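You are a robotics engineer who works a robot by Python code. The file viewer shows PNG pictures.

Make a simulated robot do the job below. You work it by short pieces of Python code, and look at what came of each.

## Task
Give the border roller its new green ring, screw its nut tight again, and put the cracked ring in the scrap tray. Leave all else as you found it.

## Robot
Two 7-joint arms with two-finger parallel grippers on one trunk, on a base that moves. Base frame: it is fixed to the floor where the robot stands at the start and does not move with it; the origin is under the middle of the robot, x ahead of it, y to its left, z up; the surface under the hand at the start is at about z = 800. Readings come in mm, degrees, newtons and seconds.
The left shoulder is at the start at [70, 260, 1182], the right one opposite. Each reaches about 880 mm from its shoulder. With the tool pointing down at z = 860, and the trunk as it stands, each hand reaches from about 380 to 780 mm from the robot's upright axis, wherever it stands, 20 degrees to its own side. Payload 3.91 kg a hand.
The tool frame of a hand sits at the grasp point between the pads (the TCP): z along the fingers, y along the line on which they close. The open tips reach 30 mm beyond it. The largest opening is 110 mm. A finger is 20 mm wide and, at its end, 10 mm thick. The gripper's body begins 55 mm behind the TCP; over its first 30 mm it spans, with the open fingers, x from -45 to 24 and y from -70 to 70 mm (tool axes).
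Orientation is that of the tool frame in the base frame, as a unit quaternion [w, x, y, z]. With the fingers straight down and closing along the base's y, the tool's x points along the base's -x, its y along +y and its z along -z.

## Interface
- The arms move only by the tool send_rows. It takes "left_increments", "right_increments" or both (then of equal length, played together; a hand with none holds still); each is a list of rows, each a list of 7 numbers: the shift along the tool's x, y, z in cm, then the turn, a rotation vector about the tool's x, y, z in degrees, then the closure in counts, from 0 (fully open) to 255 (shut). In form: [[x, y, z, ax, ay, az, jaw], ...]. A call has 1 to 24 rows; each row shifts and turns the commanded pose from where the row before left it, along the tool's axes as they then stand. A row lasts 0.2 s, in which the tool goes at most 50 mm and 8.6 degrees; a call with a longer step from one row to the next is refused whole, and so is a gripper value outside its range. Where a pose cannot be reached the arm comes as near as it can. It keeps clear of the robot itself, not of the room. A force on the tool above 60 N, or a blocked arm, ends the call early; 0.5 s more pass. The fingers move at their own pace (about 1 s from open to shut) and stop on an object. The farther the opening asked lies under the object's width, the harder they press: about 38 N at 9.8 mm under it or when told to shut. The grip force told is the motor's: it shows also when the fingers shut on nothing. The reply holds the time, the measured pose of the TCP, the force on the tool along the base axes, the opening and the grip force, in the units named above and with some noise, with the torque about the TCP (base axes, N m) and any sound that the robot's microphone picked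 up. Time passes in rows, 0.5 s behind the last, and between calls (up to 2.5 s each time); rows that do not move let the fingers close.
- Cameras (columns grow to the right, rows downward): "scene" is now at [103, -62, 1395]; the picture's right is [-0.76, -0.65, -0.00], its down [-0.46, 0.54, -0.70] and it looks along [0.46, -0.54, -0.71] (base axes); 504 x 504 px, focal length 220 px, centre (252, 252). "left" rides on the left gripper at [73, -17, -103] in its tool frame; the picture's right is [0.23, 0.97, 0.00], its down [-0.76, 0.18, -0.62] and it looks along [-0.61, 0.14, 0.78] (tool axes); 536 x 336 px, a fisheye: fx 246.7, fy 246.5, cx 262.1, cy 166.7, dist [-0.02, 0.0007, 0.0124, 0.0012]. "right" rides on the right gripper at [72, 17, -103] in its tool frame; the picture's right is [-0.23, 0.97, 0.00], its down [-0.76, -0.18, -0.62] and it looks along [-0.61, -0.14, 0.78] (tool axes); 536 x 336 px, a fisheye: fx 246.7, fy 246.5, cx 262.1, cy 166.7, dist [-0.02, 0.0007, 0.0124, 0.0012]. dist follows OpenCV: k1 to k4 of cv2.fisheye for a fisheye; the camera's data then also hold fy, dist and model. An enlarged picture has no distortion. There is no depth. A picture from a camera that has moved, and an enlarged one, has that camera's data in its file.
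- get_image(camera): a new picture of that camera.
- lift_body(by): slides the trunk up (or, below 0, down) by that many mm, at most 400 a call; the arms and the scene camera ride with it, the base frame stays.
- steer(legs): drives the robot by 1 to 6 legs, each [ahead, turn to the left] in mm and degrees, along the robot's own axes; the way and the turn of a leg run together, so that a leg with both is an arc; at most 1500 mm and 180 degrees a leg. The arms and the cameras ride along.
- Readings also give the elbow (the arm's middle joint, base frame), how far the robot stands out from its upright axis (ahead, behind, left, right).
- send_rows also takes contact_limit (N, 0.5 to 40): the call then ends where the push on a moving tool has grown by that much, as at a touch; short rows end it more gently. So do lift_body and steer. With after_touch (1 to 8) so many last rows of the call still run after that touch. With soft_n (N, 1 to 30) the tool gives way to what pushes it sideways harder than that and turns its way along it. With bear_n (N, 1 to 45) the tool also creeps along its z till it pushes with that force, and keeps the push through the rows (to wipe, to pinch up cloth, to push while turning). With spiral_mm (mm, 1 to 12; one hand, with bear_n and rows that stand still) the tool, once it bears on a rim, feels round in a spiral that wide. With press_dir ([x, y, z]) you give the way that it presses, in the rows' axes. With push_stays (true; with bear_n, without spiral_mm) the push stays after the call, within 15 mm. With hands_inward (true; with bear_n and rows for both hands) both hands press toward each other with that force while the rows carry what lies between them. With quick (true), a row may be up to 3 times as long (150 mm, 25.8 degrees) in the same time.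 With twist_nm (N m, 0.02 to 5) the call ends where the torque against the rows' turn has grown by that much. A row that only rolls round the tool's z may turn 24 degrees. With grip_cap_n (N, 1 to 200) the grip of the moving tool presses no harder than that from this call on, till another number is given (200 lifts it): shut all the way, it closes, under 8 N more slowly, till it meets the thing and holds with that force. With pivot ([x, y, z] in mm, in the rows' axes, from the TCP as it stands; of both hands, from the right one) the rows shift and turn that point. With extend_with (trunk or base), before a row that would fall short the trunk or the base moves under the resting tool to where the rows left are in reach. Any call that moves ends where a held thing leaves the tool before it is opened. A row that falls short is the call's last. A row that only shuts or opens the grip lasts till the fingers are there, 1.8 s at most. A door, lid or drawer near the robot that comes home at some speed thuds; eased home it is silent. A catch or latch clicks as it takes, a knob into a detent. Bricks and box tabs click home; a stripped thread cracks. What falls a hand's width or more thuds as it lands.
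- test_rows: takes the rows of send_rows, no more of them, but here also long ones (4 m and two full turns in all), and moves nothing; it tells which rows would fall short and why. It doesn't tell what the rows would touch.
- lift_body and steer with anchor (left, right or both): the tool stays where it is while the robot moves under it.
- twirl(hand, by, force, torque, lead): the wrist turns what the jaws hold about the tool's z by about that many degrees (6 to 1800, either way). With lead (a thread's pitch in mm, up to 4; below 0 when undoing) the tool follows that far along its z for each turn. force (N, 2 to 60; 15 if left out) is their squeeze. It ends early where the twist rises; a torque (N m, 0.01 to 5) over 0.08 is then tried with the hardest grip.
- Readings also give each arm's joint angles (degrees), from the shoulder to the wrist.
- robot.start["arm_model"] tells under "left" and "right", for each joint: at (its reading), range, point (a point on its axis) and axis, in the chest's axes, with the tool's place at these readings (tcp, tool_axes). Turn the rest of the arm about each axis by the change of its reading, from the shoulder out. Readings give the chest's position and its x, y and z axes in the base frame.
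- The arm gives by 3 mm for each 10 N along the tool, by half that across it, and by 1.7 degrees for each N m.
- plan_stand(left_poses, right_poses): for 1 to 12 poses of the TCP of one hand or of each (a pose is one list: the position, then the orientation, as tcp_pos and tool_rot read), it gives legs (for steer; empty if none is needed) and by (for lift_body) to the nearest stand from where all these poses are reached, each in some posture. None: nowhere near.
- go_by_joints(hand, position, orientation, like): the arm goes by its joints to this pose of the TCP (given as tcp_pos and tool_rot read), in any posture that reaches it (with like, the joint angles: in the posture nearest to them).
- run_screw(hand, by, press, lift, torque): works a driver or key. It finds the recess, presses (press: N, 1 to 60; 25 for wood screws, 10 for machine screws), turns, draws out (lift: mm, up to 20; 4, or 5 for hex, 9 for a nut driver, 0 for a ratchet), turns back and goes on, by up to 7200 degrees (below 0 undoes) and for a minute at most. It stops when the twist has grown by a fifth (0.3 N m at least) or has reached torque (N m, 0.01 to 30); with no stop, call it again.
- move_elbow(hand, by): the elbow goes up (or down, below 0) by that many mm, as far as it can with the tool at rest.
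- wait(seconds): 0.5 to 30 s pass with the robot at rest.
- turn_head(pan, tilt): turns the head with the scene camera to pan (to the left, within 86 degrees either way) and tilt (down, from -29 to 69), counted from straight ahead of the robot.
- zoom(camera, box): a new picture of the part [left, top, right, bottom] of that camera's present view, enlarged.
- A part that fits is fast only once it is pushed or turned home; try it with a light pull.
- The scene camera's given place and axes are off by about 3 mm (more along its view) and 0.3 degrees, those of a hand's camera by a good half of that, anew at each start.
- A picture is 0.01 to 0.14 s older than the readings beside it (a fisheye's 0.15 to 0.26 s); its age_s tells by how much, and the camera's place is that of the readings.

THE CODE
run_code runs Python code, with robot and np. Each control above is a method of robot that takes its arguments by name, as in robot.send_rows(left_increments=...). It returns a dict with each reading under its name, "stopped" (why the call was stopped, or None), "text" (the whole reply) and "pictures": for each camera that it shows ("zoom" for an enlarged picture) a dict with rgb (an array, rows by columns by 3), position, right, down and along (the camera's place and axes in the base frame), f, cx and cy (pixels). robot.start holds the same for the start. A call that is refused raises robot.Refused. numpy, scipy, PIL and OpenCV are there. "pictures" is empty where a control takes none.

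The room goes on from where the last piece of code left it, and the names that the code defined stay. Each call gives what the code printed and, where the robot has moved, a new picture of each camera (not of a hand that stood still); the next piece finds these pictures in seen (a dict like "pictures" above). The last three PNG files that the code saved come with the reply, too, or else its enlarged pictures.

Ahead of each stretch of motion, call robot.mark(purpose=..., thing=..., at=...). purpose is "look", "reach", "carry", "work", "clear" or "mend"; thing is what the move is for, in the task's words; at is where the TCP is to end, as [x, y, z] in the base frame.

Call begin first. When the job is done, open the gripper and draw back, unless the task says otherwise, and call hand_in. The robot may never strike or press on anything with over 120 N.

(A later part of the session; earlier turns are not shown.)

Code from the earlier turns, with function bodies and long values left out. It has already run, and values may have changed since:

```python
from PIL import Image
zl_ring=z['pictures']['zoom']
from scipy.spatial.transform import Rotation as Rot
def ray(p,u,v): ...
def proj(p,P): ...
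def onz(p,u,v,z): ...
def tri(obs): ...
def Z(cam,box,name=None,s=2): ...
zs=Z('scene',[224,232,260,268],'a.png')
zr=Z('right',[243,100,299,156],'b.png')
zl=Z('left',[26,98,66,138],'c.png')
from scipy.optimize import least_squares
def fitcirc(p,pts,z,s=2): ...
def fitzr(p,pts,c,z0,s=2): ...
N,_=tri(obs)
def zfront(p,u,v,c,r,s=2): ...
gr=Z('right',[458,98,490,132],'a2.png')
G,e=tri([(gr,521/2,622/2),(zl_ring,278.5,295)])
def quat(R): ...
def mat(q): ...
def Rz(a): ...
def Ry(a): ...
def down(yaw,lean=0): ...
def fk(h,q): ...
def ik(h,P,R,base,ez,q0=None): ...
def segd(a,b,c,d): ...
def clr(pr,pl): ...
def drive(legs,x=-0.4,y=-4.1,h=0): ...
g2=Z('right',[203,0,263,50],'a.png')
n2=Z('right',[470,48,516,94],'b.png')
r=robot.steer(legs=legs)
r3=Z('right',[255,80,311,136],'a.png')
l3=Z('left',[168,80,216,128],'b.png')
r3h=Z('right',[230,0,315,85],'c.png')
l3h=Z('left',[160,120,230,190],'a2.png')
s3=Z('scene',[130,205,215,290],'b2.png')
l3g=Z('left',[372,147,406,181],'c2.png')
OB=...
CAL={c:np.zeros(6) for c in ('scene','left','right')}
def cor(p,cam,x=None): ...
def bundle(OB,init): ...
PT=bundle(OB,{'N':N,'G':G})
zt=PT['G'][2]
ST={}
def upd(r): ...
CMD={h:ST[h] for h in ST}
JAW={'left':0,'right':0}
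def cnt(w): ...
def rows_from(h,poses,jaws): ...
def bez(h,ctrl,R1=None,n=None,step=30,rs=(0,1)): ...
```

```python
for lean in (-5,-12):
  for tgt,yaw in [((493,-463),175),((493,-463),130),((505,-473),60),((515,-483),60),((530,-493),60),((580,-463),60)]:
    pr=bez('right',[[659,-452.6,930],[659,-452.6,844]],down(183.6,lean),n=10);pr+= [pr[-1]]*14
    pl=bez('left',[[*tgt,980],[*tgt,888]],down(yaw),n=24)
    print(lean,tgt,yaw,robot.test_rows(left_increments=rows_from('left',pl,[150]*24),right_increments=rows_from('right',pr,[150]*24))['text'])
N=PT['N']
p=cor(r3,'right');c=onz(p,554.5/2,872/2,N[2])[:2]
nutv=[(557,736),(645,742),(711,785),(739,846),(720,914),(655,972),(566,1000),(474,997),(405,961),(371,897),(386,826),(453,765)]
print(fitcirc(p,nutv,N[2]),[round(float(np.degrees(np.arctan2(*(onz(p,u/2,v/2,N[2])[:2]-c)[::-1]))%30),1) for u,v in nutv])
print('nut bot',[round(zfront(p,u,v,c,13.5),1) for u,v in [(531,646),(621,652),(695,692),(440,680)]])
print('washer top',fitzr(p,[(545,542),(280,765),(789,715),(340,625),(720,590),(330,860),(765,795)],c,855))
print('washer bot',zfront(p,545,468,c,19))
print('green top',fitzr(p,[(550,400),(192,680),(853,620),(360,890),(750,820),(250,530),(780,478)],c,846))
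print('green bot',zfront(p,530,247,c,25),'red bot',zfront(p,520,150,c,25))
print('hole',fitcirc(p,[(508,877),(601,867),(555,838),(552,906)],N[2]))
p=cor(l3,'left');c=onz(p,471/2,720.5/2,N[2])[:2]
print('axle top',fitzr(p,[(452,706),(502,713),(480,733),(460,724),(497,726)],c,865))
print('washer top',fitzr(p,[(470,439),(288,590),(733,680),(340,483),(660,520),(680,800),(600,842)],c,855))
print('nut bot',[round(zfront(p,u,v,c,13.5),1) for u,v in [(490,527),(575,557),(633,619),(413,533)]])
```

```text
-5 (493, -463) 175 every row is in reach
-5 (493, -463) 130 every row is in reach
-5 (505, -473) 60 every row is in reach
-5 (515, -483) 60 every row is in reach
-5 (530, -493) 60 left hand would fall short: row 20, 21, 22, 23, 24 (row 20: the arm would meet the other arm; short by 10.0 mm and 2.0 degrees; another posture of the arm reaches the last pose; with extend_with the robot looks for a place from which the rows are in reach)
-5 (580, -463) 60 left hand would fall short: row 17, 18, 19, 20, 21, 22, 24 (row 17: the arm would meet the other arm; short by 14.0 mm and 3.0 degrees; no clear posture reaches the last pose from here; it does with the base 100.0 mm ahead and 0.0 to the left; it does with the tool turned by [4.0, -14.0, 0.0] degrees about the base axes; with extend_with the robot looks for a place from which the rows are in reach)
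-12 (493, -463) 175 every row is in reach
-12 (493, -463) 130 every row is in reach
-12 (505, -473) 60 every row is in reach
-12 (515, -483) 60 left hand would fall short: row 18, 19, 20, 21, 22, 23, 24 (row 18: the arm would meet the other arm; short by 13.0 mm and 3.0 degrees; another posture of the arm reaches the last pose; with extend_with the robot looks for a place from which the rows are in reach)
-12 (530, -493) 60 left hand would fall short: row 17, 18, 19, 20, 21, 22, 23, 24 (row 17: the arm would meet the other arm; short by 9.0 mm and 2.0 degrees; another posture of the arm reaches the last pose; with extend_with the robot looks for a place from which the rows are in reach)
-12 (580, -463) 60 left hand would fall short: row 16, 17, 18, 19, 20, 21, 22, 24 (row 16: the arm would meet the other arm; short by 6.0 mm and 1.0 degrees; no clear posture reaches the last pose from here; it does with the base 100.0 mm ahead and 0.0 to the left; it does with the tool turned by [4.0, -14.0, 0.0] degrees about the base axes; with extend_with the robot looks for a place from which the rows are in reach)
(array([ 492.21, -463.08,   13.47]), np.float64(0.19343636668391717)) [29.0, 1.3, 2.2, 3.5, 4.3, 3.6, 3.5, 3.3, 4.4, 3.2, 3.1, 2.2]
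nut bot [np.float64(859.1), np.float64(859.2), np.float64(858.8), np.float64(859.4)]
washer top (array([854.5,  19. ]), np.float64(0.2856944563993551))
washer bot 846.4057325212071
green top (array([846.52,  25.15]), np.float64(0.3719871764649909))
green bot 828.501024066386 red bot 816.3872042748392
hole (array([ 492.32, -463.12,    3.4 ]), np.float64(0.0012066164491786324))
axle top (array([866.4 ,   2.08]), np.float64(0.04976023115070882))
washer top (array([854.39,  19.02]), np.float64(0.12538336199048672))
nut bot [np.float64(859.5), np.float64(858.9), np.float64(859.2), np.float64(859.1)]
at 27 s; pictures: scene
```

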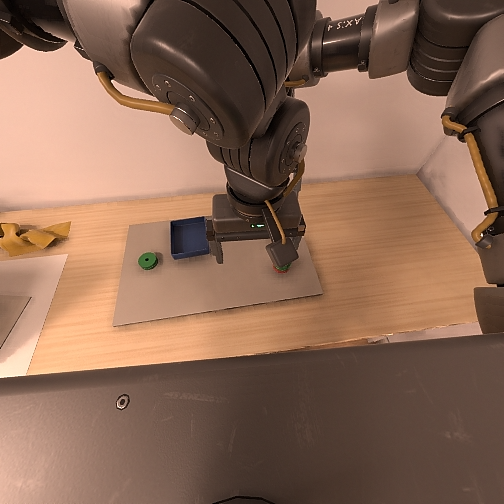

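```python
def yawof(R): return np.degrees(np.arctan2(-R[1,0],-R[0,0]))
def show(r):
    for h in ('left','right'):
        if h+'_tcp_pos' in r:
            R=mat(r[h+'_tool_rot'])
            print(h,r[h+'_tcp_pos'],'yaw %.1f'%yawof(R),'tilt',np.degrees(R[:2,2]),'F',r[h+'_ft_force'],'T',r[h+'_wrist_torque'],'w',r[h+'_grip_width'],'gf',r[h+'_finger_force'],r[h+'_joint angles'])
    print([l for l in r['text'].split('\n') if not l.startswith(('left_','right_','trunk','stands','chest a','head'))],r['stopped'])
def go(left=None,right=None,lj=None,rj=None,**kw):
    a={}
    for h,ps,j in (('left',left,lj),('right',right,rj)):
        if ps is None: continue
        if j is None: j=[JAW[h]]*len(ps)
        elif np.isscalar(j): j=[j]*len(ps)
        a[h+'_increments']=rows_from(h,ps,j)
    r=upd(robot.send_rows(**a,**kw))
    for h,ps in (('left',left),('right',right)):
        if ps is None: continue
        JAW[h]=a[h+'_increments'][-1][6]
        CMD[h]=ST[h] if r['stopped'] else ps[-1]
    show(r);return r
def ramp(h,w,n,k=None):
    k=k or n;return [JAW[h]+(cnt(w)-JAW[h])*min(1,(i+1)/k) for i in range(n)]
robot.mark(purpose='reach',thing='handle of the border roller',at=[659,-452.6,845])
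pr=bez('right',[[659,-452.6,930],[659,-452.6,845]],down(183.6,-5),n=10)
pl=bez('left',[[492.7,-463.1,1000],[492.7,-463.1,915]],down(48.3),n=10)
r=go(pl,pr,ramp('left',44,10,8),ramp('right',48,10,8))
```

```text
left [493.4, -460.7, 915.2] yaw 48.5 tilt [-0.25  0.27] F [1.0, 0.2, -0.3] T [-0.01, 0.03, 0.01] w 43.8 gf 0.0 [103.9, -19.5, -108.1, 86.6, -68.1, 14.7, -114.2]
right [660.0, -451.2, 845.3] yaw -176.3 tilt [-4.8  -0.27] F [0.2, -0.5, -0.6] T [0.0, -0.02, 0.04] w 47.6 gf 0.0 [97.4, 4.1, -125.0, 71.9, -61.0, 21.6, -24.6]
['time: 30.0', "left joints allow a turn about the tool's z of: [60.0, -290.0]", "right joints allow a turn about the tool's z of: [210.0, -160.0]", 'robot x, y, heading: [78.0, -338.6, -0.5]', 'chest position: [80.7, -337.6, 1181.9]', 'stops so far: 2'] None
at 30 s; pictures: scene, right, left
```

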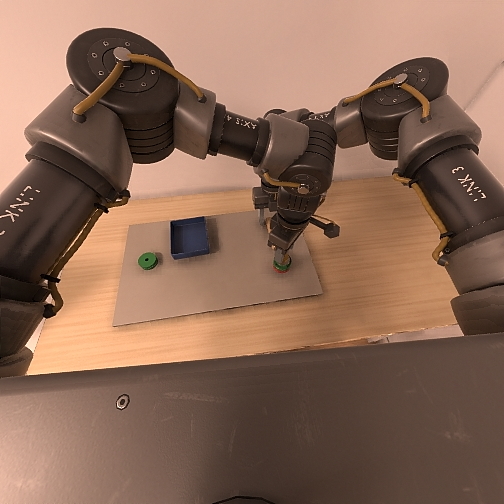

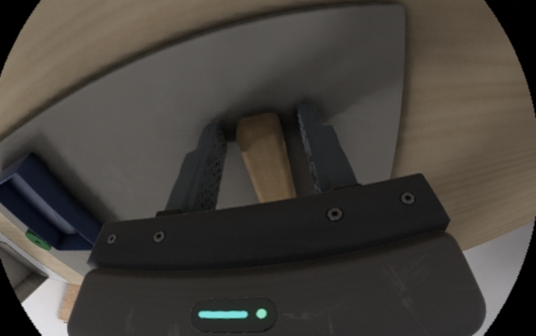

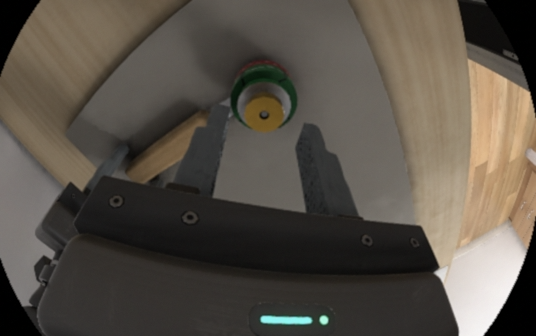

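```python
CMD=dict(ST)
def ZB(cam,box,name,g=0.6):
    p=Z(cam,box);im=Image.fromarray((255*(p['rgb']/255.)**g).astype(np.uint8));im.resize((im.width*2,im.height*2),Image.BICUBIC).save(name);return p
r4=ZB('right',[200,85,330,215],'a.png')
l4=ZB('left',[222,54,306,138],'b.png',0.8)
s4=ZB('scene',[245,205,315,275],'c.png',0.8)
```

```text
at 30 s; pictures: a.png, b.png, c.png
```

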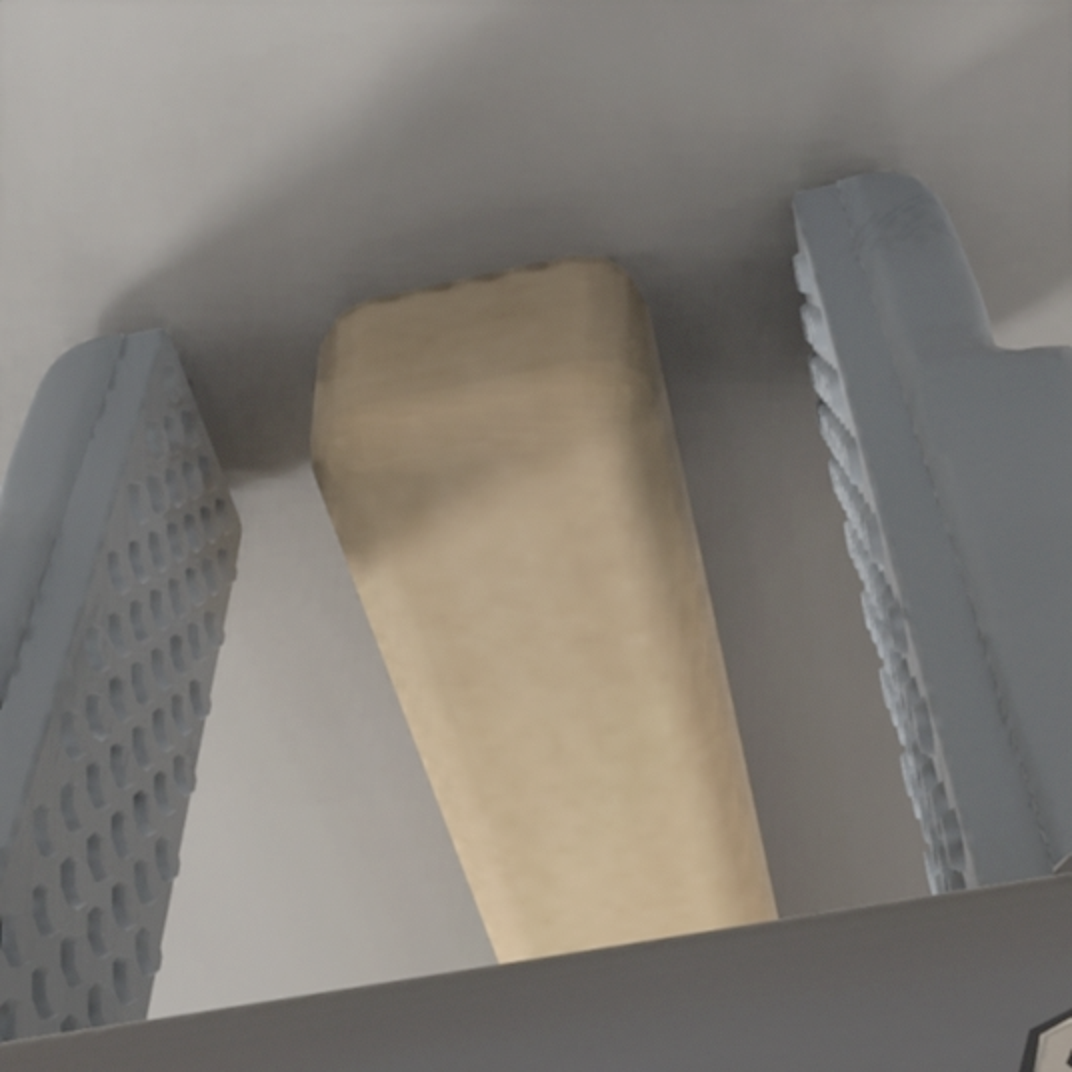

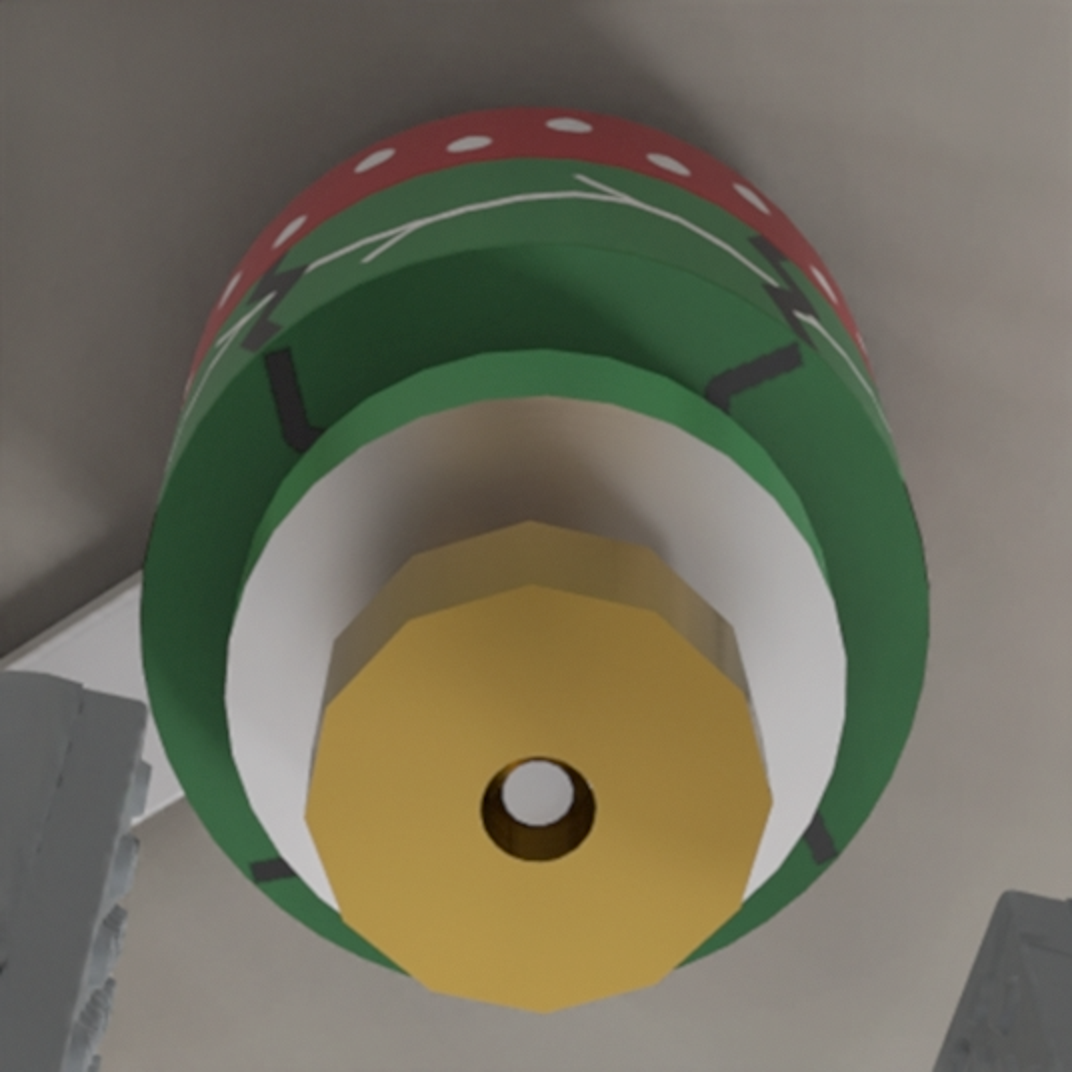

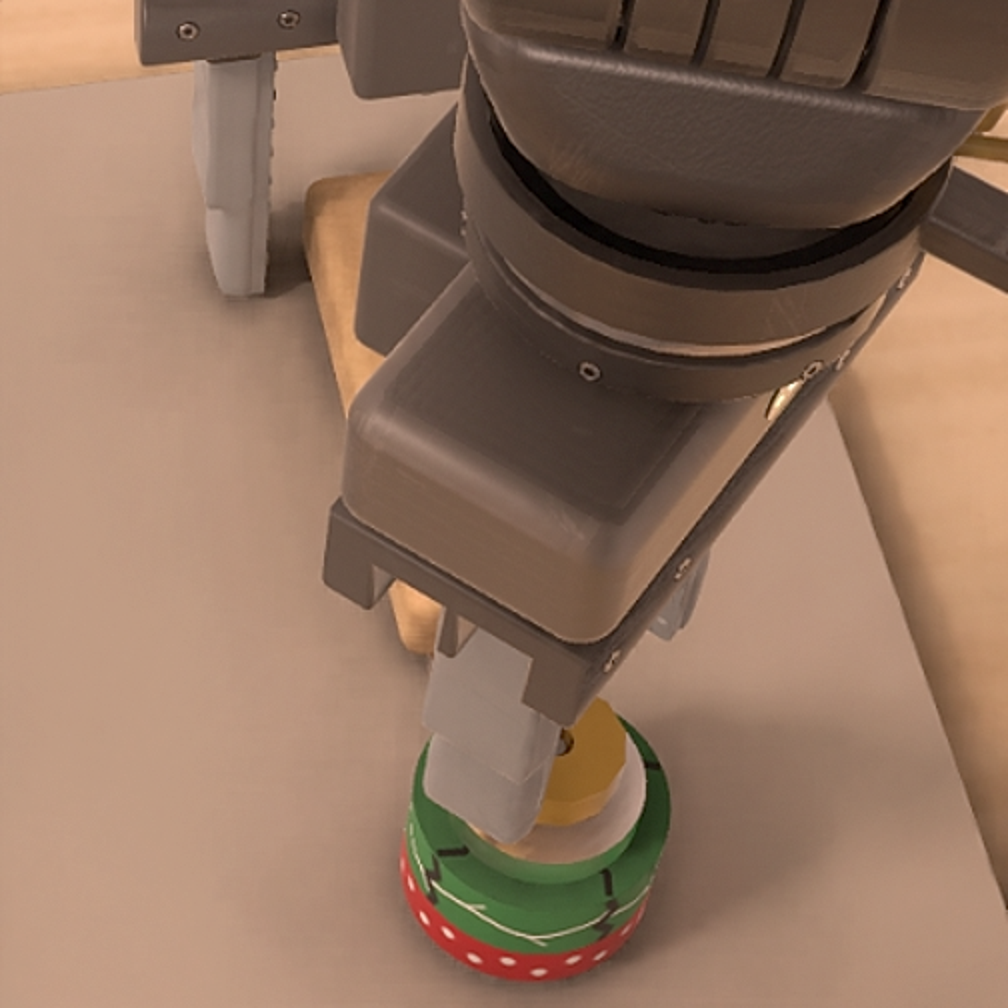

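```python
OB.append(('left','N',l4,538.5/2,808.5/2))
PT=bundle(OB,PT);print(PT);N=PT['N']
def tool(h,P): return ST[h][1].T@(np.array(P)-ST[h][0])
def ontool(h,p,u,v,z):
    o,d=ray(p,u,v);o=tool(h,o);d=ST[h][1].T@d;return o+d*(z-o[2])/d[2]
p=cor(r4,'right')
for u,v,z in [(314,470,825),(499,962,825),(665,400,825),(778,917,825)]:
    P=onz(p,u/2,v/2,z);print(P,tool('right',P))
print('tips',[ontool('right',p,u/2,v/2,30) for u,v in [(166,329),(241,523),(793,193)]])
p=cor(l4,'left')
print('nut',onz(p,538.5/2,808.5/2,N[2]),fitcirc(p,[(533,585),(656,611),(745,693),(773,800),(744,904),(657,983),(544,1013),(429,989),(340,919),(305,816),(329,706),(411,620)],N[2]))
```

```text
{'scene': array([ 0.46,  0.57, -2.81, -0.01,  0.08, -0.22]), 'left': array([-2.03, -0.5 , -0.09, -0.15, -0.07, -0.18]), 'right': array([ 0.56, -0.23,  0.59,  0.06,  0.  , -0.08])} [0.5  0.57 0.63 0.94 0.28 1.6  1.27 1.47 0.34 0.53 0.33 1.22] [0.31 0.25 1.1  0.44 0.39 1.28]
{'N': array([ 492.43, -463.04,  868.44]), 'G': array([541.14, -74.66, 828.01])}
[ 658.91 -439.25  825.  ] [  1.38 -11.98  20.26]
[ 598.26 -443.15  825.  ] [-59.18 -11.97  25.36]
[ 660.63 -465.93  825.  ] [ 1.39 14.75 20.24]
[ 600.09 -470.17  825.  ] [-59.08  15.12  25.34]
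tips [array([ 10.46, -21.94,  30.  ]), array([ -7.92, -21.89,  30.  ]), array([10.66, 26.55, 30.  ])]
nut [ 492.22 -462.68  868.44] (array([ 492.25, -462.57,   13.58]), np.float64(0.1505168808633961))
at 30 s; pictures: none, as the robot has not moved
```

```python
robot.mark(purpose='work',thing='hold the handle of the border roller',at=[660,-451.5,843.5])
P,R=CMD['right']
r=go(right=[(P,R),(P,R),(P+[0,0,-1],R),(P+[0,0,-2],R),(P+[0,0,-2],R),(P+[0,0,-2],R)],rj=255)
l5=ZB('left',[205,50,335,180],'b.png',0.8)
```

```text
left [493.3, -460.7, 915.4] yaw 48.3 tilt [-0.14  0.31] F [0.1, 0.4, -0.1] T [0.0, 0.02, -0.05] w 43.8 gf 0.0 [103.9, -19.5, -108.1, 86.6, -68.1, 14.7, -114.2]
right [659.9, -452.0, 845.6] yaw -176.3 tilt [-4.8  -0.27] F [2.4, -0.8, 5.0] T [0.0, 0.06, 0.02] w 25.3 gf 38.3 [97.4, 4.1, -124.9, 71.8, -61.0, 21.7, -24.7]
['time: 31.7', "right joints allow a turn about the tool's z of: [210.0, -160.0]", 'robot x, y, heading: [78.1, -338.6, -0.5]', 'chest position: [80.5, -337.5, 1182.0]', 'stops so far: 2'] None
at 32 s; pictures: scene, right, b.png
```

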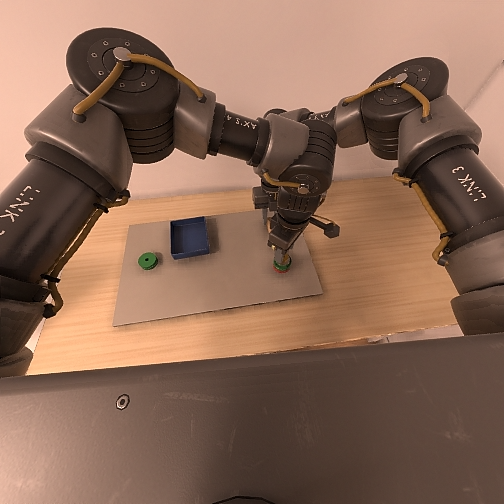

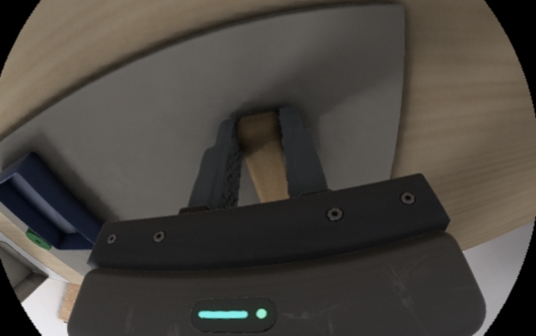

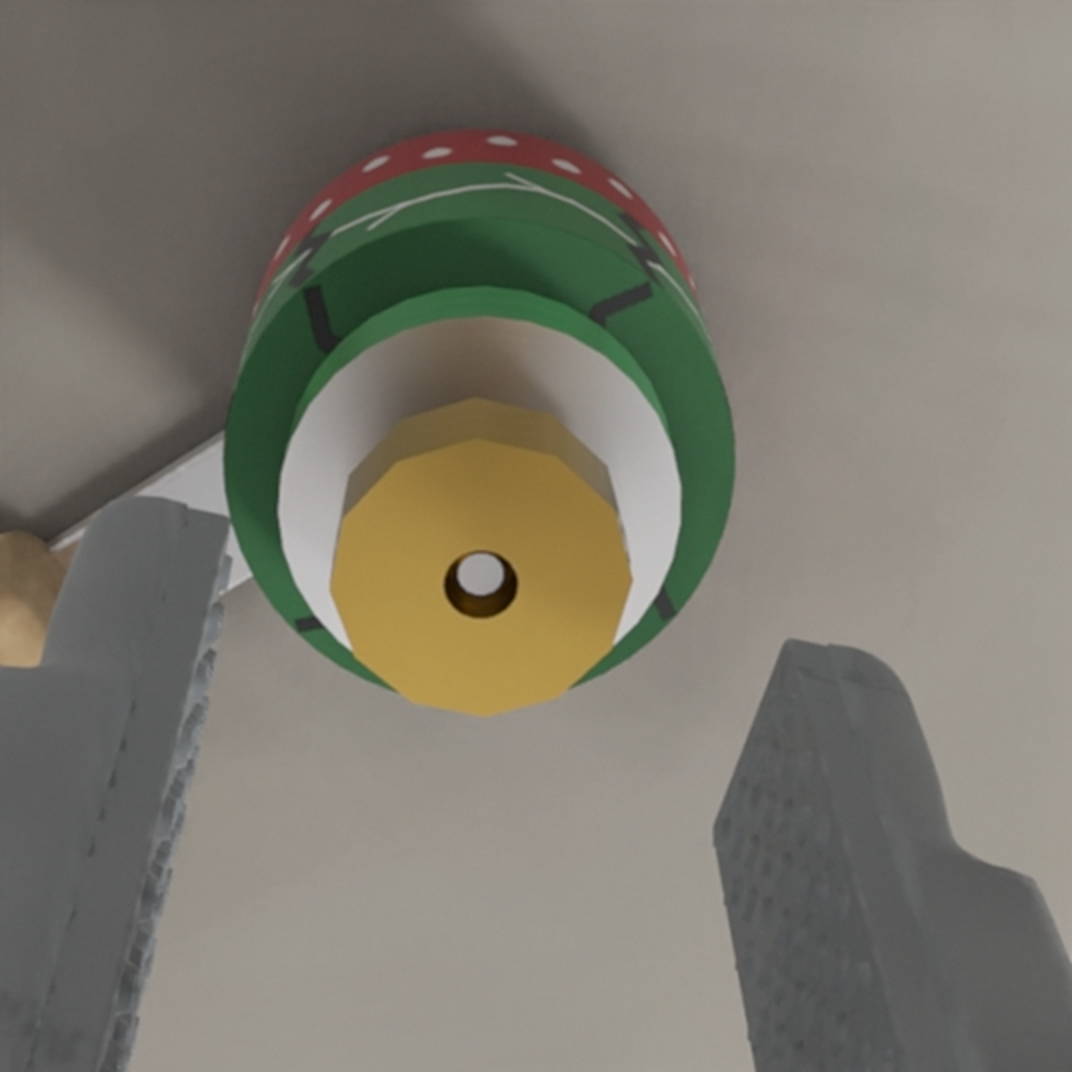

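```python
p=cor(l5,'left')
Nn=onz(p,481/2,584/2,N[2]);print(Nn,tool('left',Nn))
for q in (p,l5): print('tips',[ontool('left',q,u/2,v/2,30) for u,v in [(230,517),(786,638),(713,833)]])
print('raw right tips',[ontool('right',r4,u/2,v/2,30) for u,v in [(166,329),(241,523),(793,193)]])
print(tool('left',l5['position']),tool('left',p['position']))
```

```text
[ 492.37 -462.86  868.44] [ 2.35 -1.   46.95]
tips [array([ 11.55, -23.19,  30.  ]), array([11.64, 21.91, 30.  ]), array([-7.75, 22.13, 30.  ])]
tips [array([ 12.  , -20.93,  30.  ]), array([11.98, 24.21, 30.  ]), array([-7.4 , 24.38, 30.  ])]
raw right tips [array([ 10.66, -23.34,  30.  ]), array([ -7.79, -23.31,  30.  ]), array([10.8 , 25.29, 30.  ])]
[  73.99  -17.03 -101.18] [  73.95  -19.1  -100.93]
at 32 s; pictures: none, as the robot has not moved
```

```python
CMD['left']=ST['left']
A=(ST['left'][0]+ST['left'][1]@np.array([1.2,-0.5,47]))[:2];print(A)
robot.mark(purpose='reach',thing='nut',at=[*map(float,A),889.5])
Rn=down(48.3)
r=go(bez('left',[[*A,905],[*A,889.5]],Rn,n=4),lj=ramp('left',35,4))
robot.mark(purpose='work',thing='unscrew the nut',at=[*map(float,A),890.5])
r=upd(robot.twirl(hand='left',by=-360,force=25,torque=1.0,lead=-1.0));show(r)
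l6=ZB('left',[205,80,335,210],'b.png',0.8)
s6=ZB('scene',[262,238,302,278],'c.png',0.8)
```

```text
[ 492.76 -461.67]
left [490.1, -463.1, 888.6] yaw 48.4 tilt [ 0.09 -0.21] F [-0.4, 0.0, -0.2] T [0.0, -0.02, 0.01] w 35.0 gf 0.1 [101.1, -20.1, -110.1, 86.3, -66.5, 11.7, -113.9]
right [659.9, -452.0, 845.6] yaw -176.3 tilt [-4.8  -0.27] F [1.9, 0.2, 4.7] T [-0.02, 0.11, -0.01] w 25.3 gf 38.2 [97.4, 4.1, -124.9, 71.9, -61.0, 21.7, -24.7]
['time: 32.9', "left joints allow a turn about the tool's z of: [60.0, -290.0]", 'robot x, y, heading: [78.0, -338.6, -0.5]', 'chest position: [80.6, -337.5, 1182.0]', 'stops so far: 2'] None
left [491.2, -461.7, 892.1] yaw -131.7 tilt [0.1  0.05] F [-1.0, 0.5, -0.6] T [0.0, -0.03, 0.0] w 39.4 gf 0.1 [96.6, -18.9, -103.5, 84.2, -75.2, 7.6, 62.4]
right [660.0, -450.4, 845.5] yaw -176.4 tilt [-4.47 -0.02] F [0.5, -0.6, 3.9] T [-0.04, 0.37, -0.03] w 25.3 gf 38.0 [97.6, 4.3, -124.8, 72.4, -61.0, 21.3, -24.4]
['time: 45.6', 'robot x, y, heading: [78.0, -338.6, -0.5]', 'chest position: [79.4, -338.2, 1180.9]', 'stops so far: 2', 'fingers rolled: -360.0', 'strokes: 3'] None
at 46 s; pictures: scene, left, b.png, c.png
```

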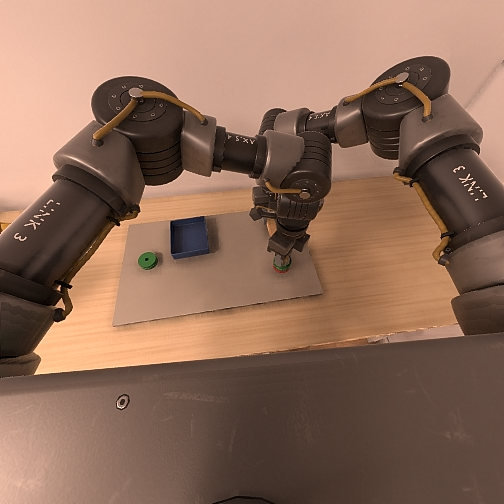

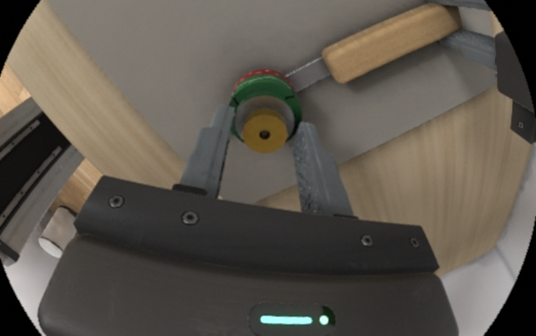

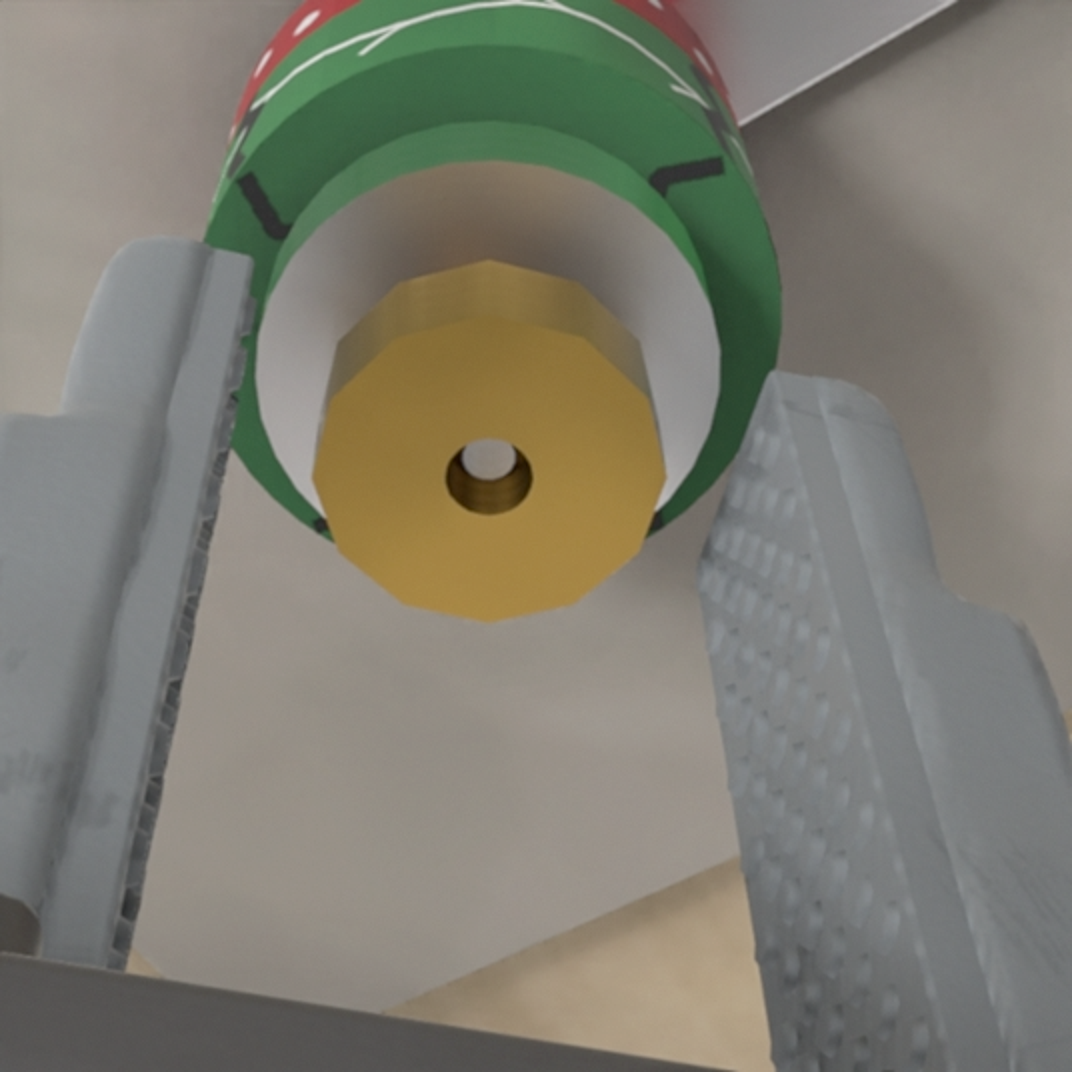

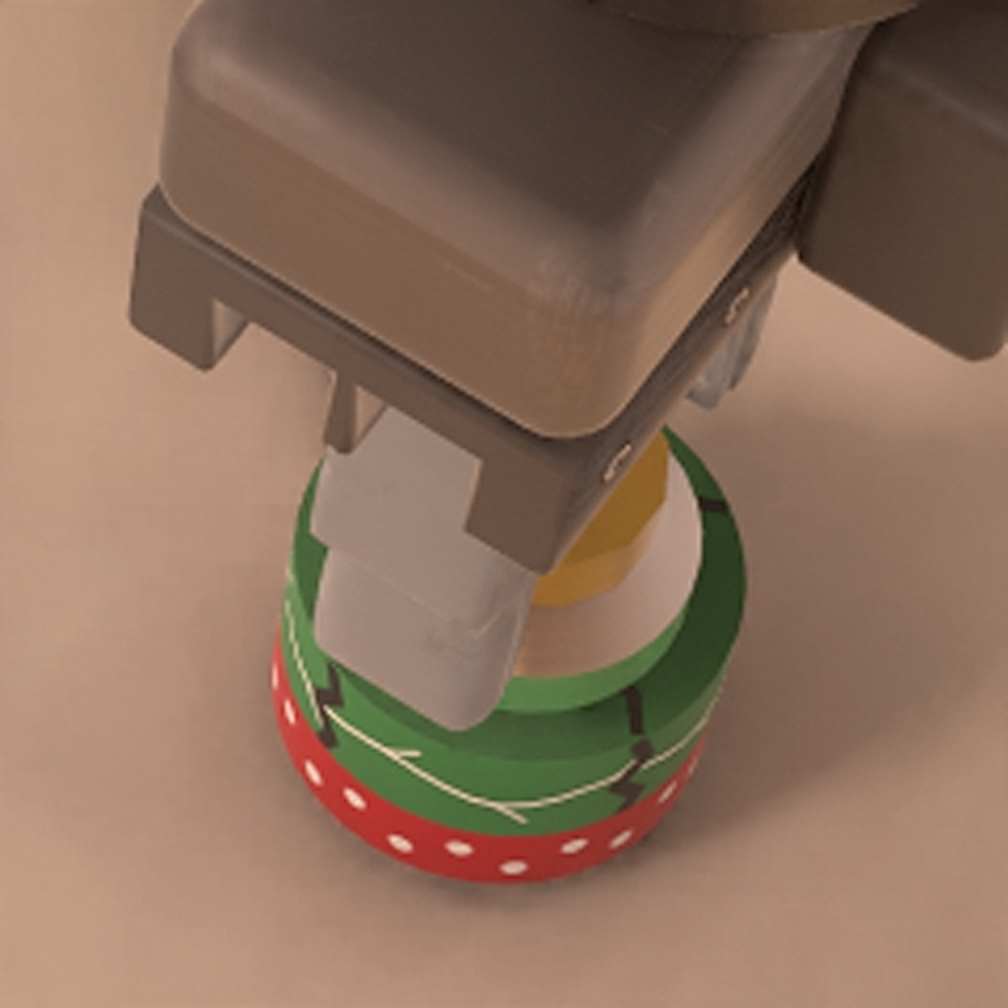

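```python
def depth(p,a,b,z):
    c=onz(p,a[0]/2,a[1]/2,z);o,d=ray(p,b[0]/2,b[1]/2);t=(c-o)[:2]@d[:2]/(d[:2]@d[:2]);return z-(o+t*d)[2]
p4=cor(l4,'left');p6=cor(l6,'left')
c=onz(p4,538.5/2,808.5/2,868.4)[:2];print(fitzr(p4,[(502,793),(574,793),(538,760),(538,826)],c,866))
gt=fitcirc(p6,[(490,44),(781,300),(205,243),(232,450),(330,541),(652,538),(740,160),(300,105),(680,103)],846.4);print('green',gt)
wt=fitcirc(p6,[(490,160),(256,360),(721,360),(315,490),(665,495),(325,218),(655,218)],854.4);print('washer',wt)
nv=[(490,317),(581,338),(647,394),(666,473),(638,548),(573,602),(488,623),(404,603),(339,549),(313,474),(333,395),(399,338)]
for z in (868.4,869.4,870.4,871.4):
    c=onz(p6,489/2,476/2,z)[:2]
    print(z,fitcirc(p6,nv,z),c,fitzr(p6,[(462,456),(516,456),(489,480),(470,473),(508,473)],c,866),tool('left',[*c,z]))
```

```text
(array([866.47,   2.1 ]), np.float64(0.008808665636045099))
green (array([ 489.77, -463.41,   25.35]), np.float64(0.353365092841333))
washer (array([ 490.06, -462.91,   18.87]), np.float64(0.3964364943187313))
868.4 (array([ 489.38, -463.78,   13.61]), np.float64(0.17782581455069035)) [ 489.44 -463.66] (array([865.5 ,   2.11]), np.float64(0.030901022427360036)) [-2.68 -0.03 23.7 ]
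869.4 (array([ 489.66, -463.25,   13.51]), np.float64(0.17641174224093525)) [ 489.71 -463.12] (array([866.53,   2.09]), np.float64(0.030655297206121812)) [-2.09 -0.18 22.7 ]
870.4 (array([ 489.94, -462.71,   13.4 ]), np.float64(0.17499766995842592)) [ 489.99 -462.58] (array([867.55,   2.08]), np.float64(0.030409572213925262)) [-1.5  -0.33 21.7 ]
871.4 (array([ 490.22, -462.17,   13.29]), np.float64(0.17358359765002795)) [ 490.27 -462.05] (array([868.57,   2.06]), np.float64(0.030163848304154417)) [-0.92 -0.48 20.7 ]
at 46 s; pictures: none, as the robot has not moved
```

```python
print(tool('left',l6['position']),[ST['left'][1].T@l6[k]*100 for k in ('right','down','along')])
print('scene check',onz(s4,540/2,981/2,816.4),onz(s6,516/2,884/2,816.4))
robot.mark(purpose='work',thing='unscrew the nut',at=[491,-462,897])
r=upd(robot.twirl(hand='left',by=-1800,force=15,lead=-1.0));show(r)
l7=ZB('left',[205,80,335,210],'b.png',0.8)
s7=ZB('scene',[262,238,302,278],'c.png',0.8)
print(tool('left',l7['position']),[ST['left'][1].T@l7[k]*100 for k in ('right','down','along')])
```

```text
[  71.28  -16.77 -102.18] [array([22.66, 97.4 , -0.09]), array([-76.21,  17.68, -62.28]), array([-60.64,  14.18,  78.24])]
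scene check [ 467.75 -458.45  816.4 ] [ 467.11 -458.3   816.4 ]
left [492.7, -461.8, 901.4] yaw -53.2 tilt [0.46 0.67] F [0.0, -0.4, 0.1] T [-0.04, 0.01, -0.02] w 25.6 gf 13.8 [97.5, -18.8, -100.3, 83.9, -78.8, 8.2, 140.1]
right [660.6, -451.9, 844.9] yaw -176.3 tilt [-5.15 -0.17] F [0.0, -0.2, -0.1] T [-0.03, -0.22, -0.09] w 25.3 gf 38.2 [98.7, 4.3, -124.5, 72.4, -61.8, 22.7, -24.6]
['time: 103.3', 'robot x, y, heading: [78.0, -338.6, -0.5]', 'chest position: [80.0, -337.8, 1170.2]', 'stops so far: 2', 'fingers rolled: -1170.0', 'strokes: 8', 'stopped: it has come off its thread and is still held'] it has come off its thread and is still held
[  71.94  -17.14 -100.42] [array([22.6 , 97.41,  0.17]), array([-76.17,  17.78, -62.31]), array([-60.72,  13.96,  78.22])]
at 103 s; pictures: scene, left, b.png, c.png
```

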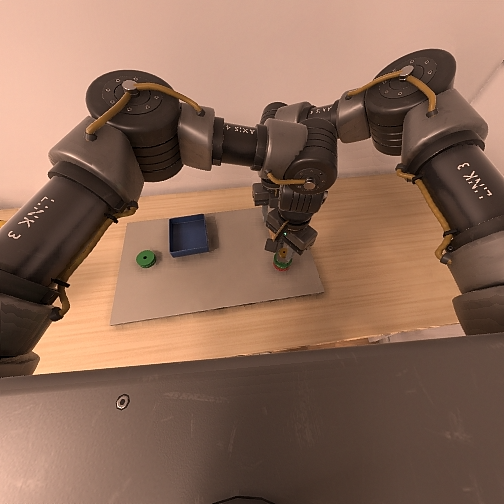

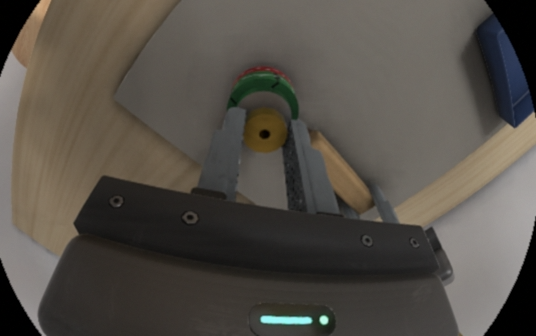

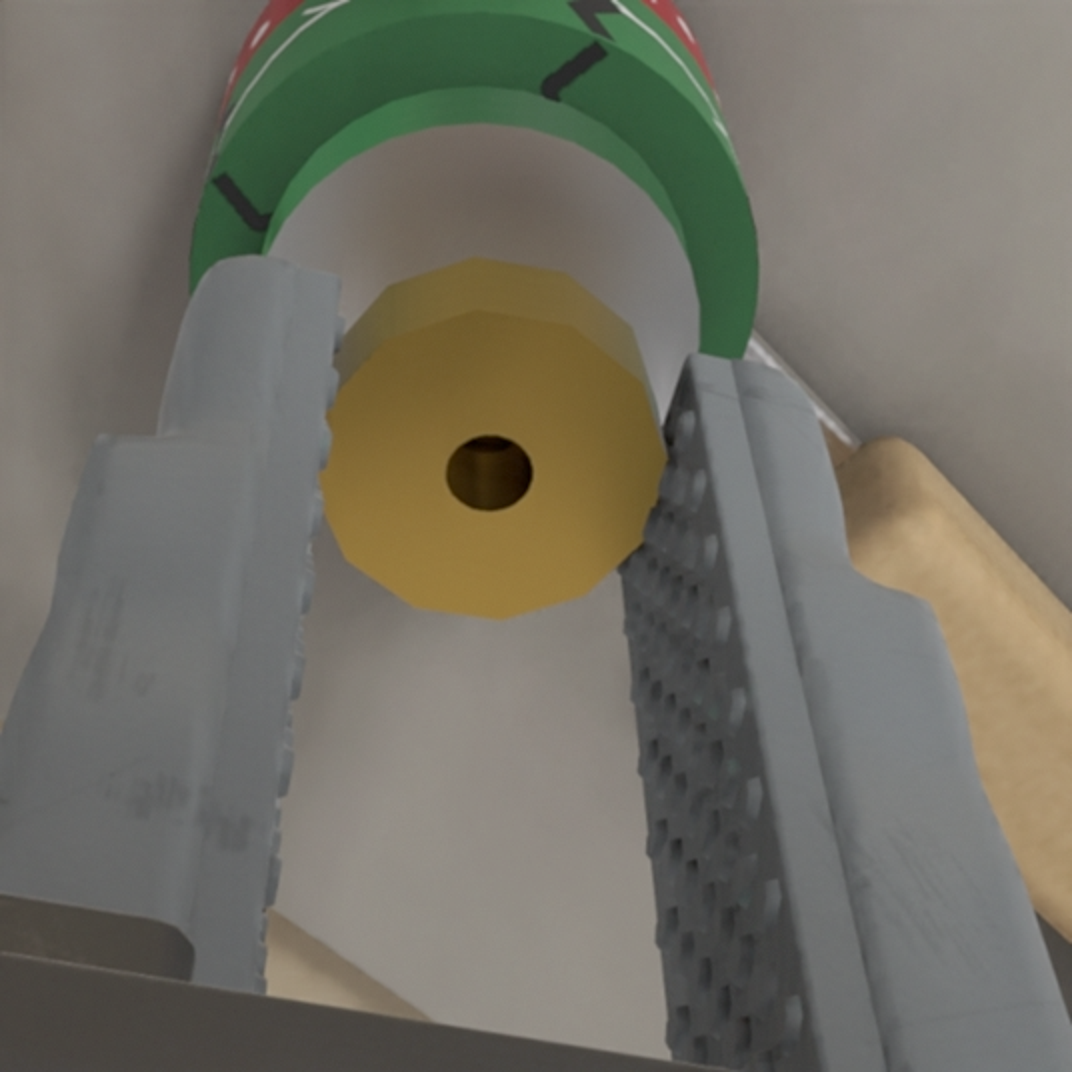

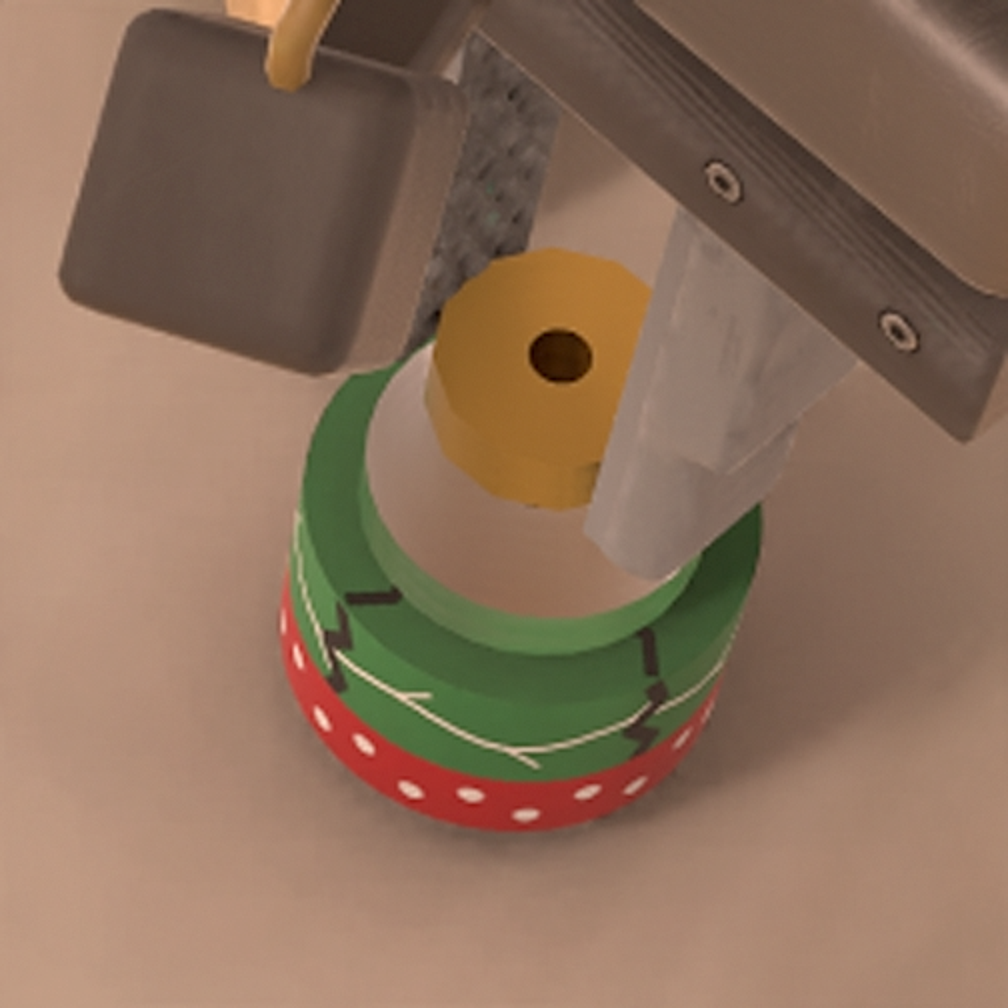

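```python
CM=np.stack([[0.2272,0.9738,0],[-0.7625,0.1779,-0.6220],[-0.6057,0.1413,0.7830]],1)
def hand(p):
    M=np.stack([p['right'],p['down'],p['along']],1);R=M@np.linalg.inv(CM);R=Rot.from_matrix(R).as_matrix()
    return p['position']-R@np.array([72.6,-17,-103]),R
for p in (l5,l6,l7): P,R=hand(p);print(P,yawof(R),np.degrees(R[:2,2]))
def path(h,pts,R1=None,step=18,rad=15,n=None,rs=(0,1)):
    P,R=CMD[h];W=[P]+[np.array(p,float) for p in pts];B=[W[0]]
    for i in range(1,len(W)-1):
        a,b=W[i-1]-W[i],W[i+1]-W[i];la,lb=np.linalg.norm(a),np.linalg.norm(b)
        ra,rb=(rad,rad) if np.isscalar(rad) else rad[i-1]
        p0=W[i]+a/la*min(ra,la*(1 if i==1 else .5));p2=W[i]+b/lb*min(rb,lb*(1 if i==len(W)-2 else .5))
        B+=[(1-t)**2*p0+2*t*(1-t)*W[i]+t*t*p2 for t in np.linspace(0,1,30)]
    B=np.array(B+[W[-1]]);s=np.r_[0,np.cumsum(np.linalg.norm(np.diff(B,axis=0),axis=1)+1e-9)]
    R1=R if R1 is None else R1;rv=Rot.from_matrix(R.T@R1).as_rotvec()
    n=n or int(np.ceil(s[-1]/step));out=[]
    for k in range(1,n+1):
        a=k/n;e=0.3*a+0.7*(3*a*a-2*a**3)
        out.append((np.array([np.interp(e*s[-1],s,B[:,i]) for i in range(3)]),R@Rot.from_rotvec(rv*np.clip((a-rs[0])/(rs[1]-rs[0]),0,1)).as_matrix()))
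    return out
RW=down(-53.2)
CMD['left']=(ST['left'][0],RW);JAW['left']=255
robot.mark(purpose='carry',thing='nut',at=[490,-390,842])
r=go(path('left',[[492.7,-461.8,925],[490,-390,925],[490,-390,853]],rad=[(14,20),(25,30)]),grip_cap_n=15)
l8=ZB('left',[205,80,335,210],'b.png',0.8)
s8=ZB('scene',[235,235,305,305],'c.png',0.8)
print(hand(l8)[0])
```

```text
[ 492.03 -461.74  913.45] 48.421552692690106 [-0.24  0.26]
[ 490.49 -462.95  891.36] -131.7240429972401 [ 0.12 -0.03]
[ 492.94 -462.67  898.91] -53.30141397779342 [0.46 0.54]
left [492.6, -388.8, 853.3] yaw -53.2 tilt [0.46 0.67] F [-0.7, -0.2, -0.1] T [0.01, 0.04, 0.01] w 25.6 gf 13.6 [96.9, -10.1, -111.6, 98.0, -67.2, 3.5, 144.8]
right [660.5, -452.1, 844.9] yaw -176.3 tilt [-5.03 -0.16] F [-0.5, 0.7, 0.4] T [-0.08, -0.28, -0.04] w 25.3 gf 38.2 [97.9, 4.1, -124.8, 71.9, -61.3, 22.2, -24.8]
['time: 105.5', "left joints allow a turn about the tool's z of: [220.0, -30.0]", 'robot x, y, heading: [78.0, -338.6, -0.5]', 'chest position: [80.3, -336.7, 1177.6]', 'stops so far: 2'] None
[ 492.38 -389.79  853.49]
at 106 s; pictures: scene, left, b.png, c.png
```

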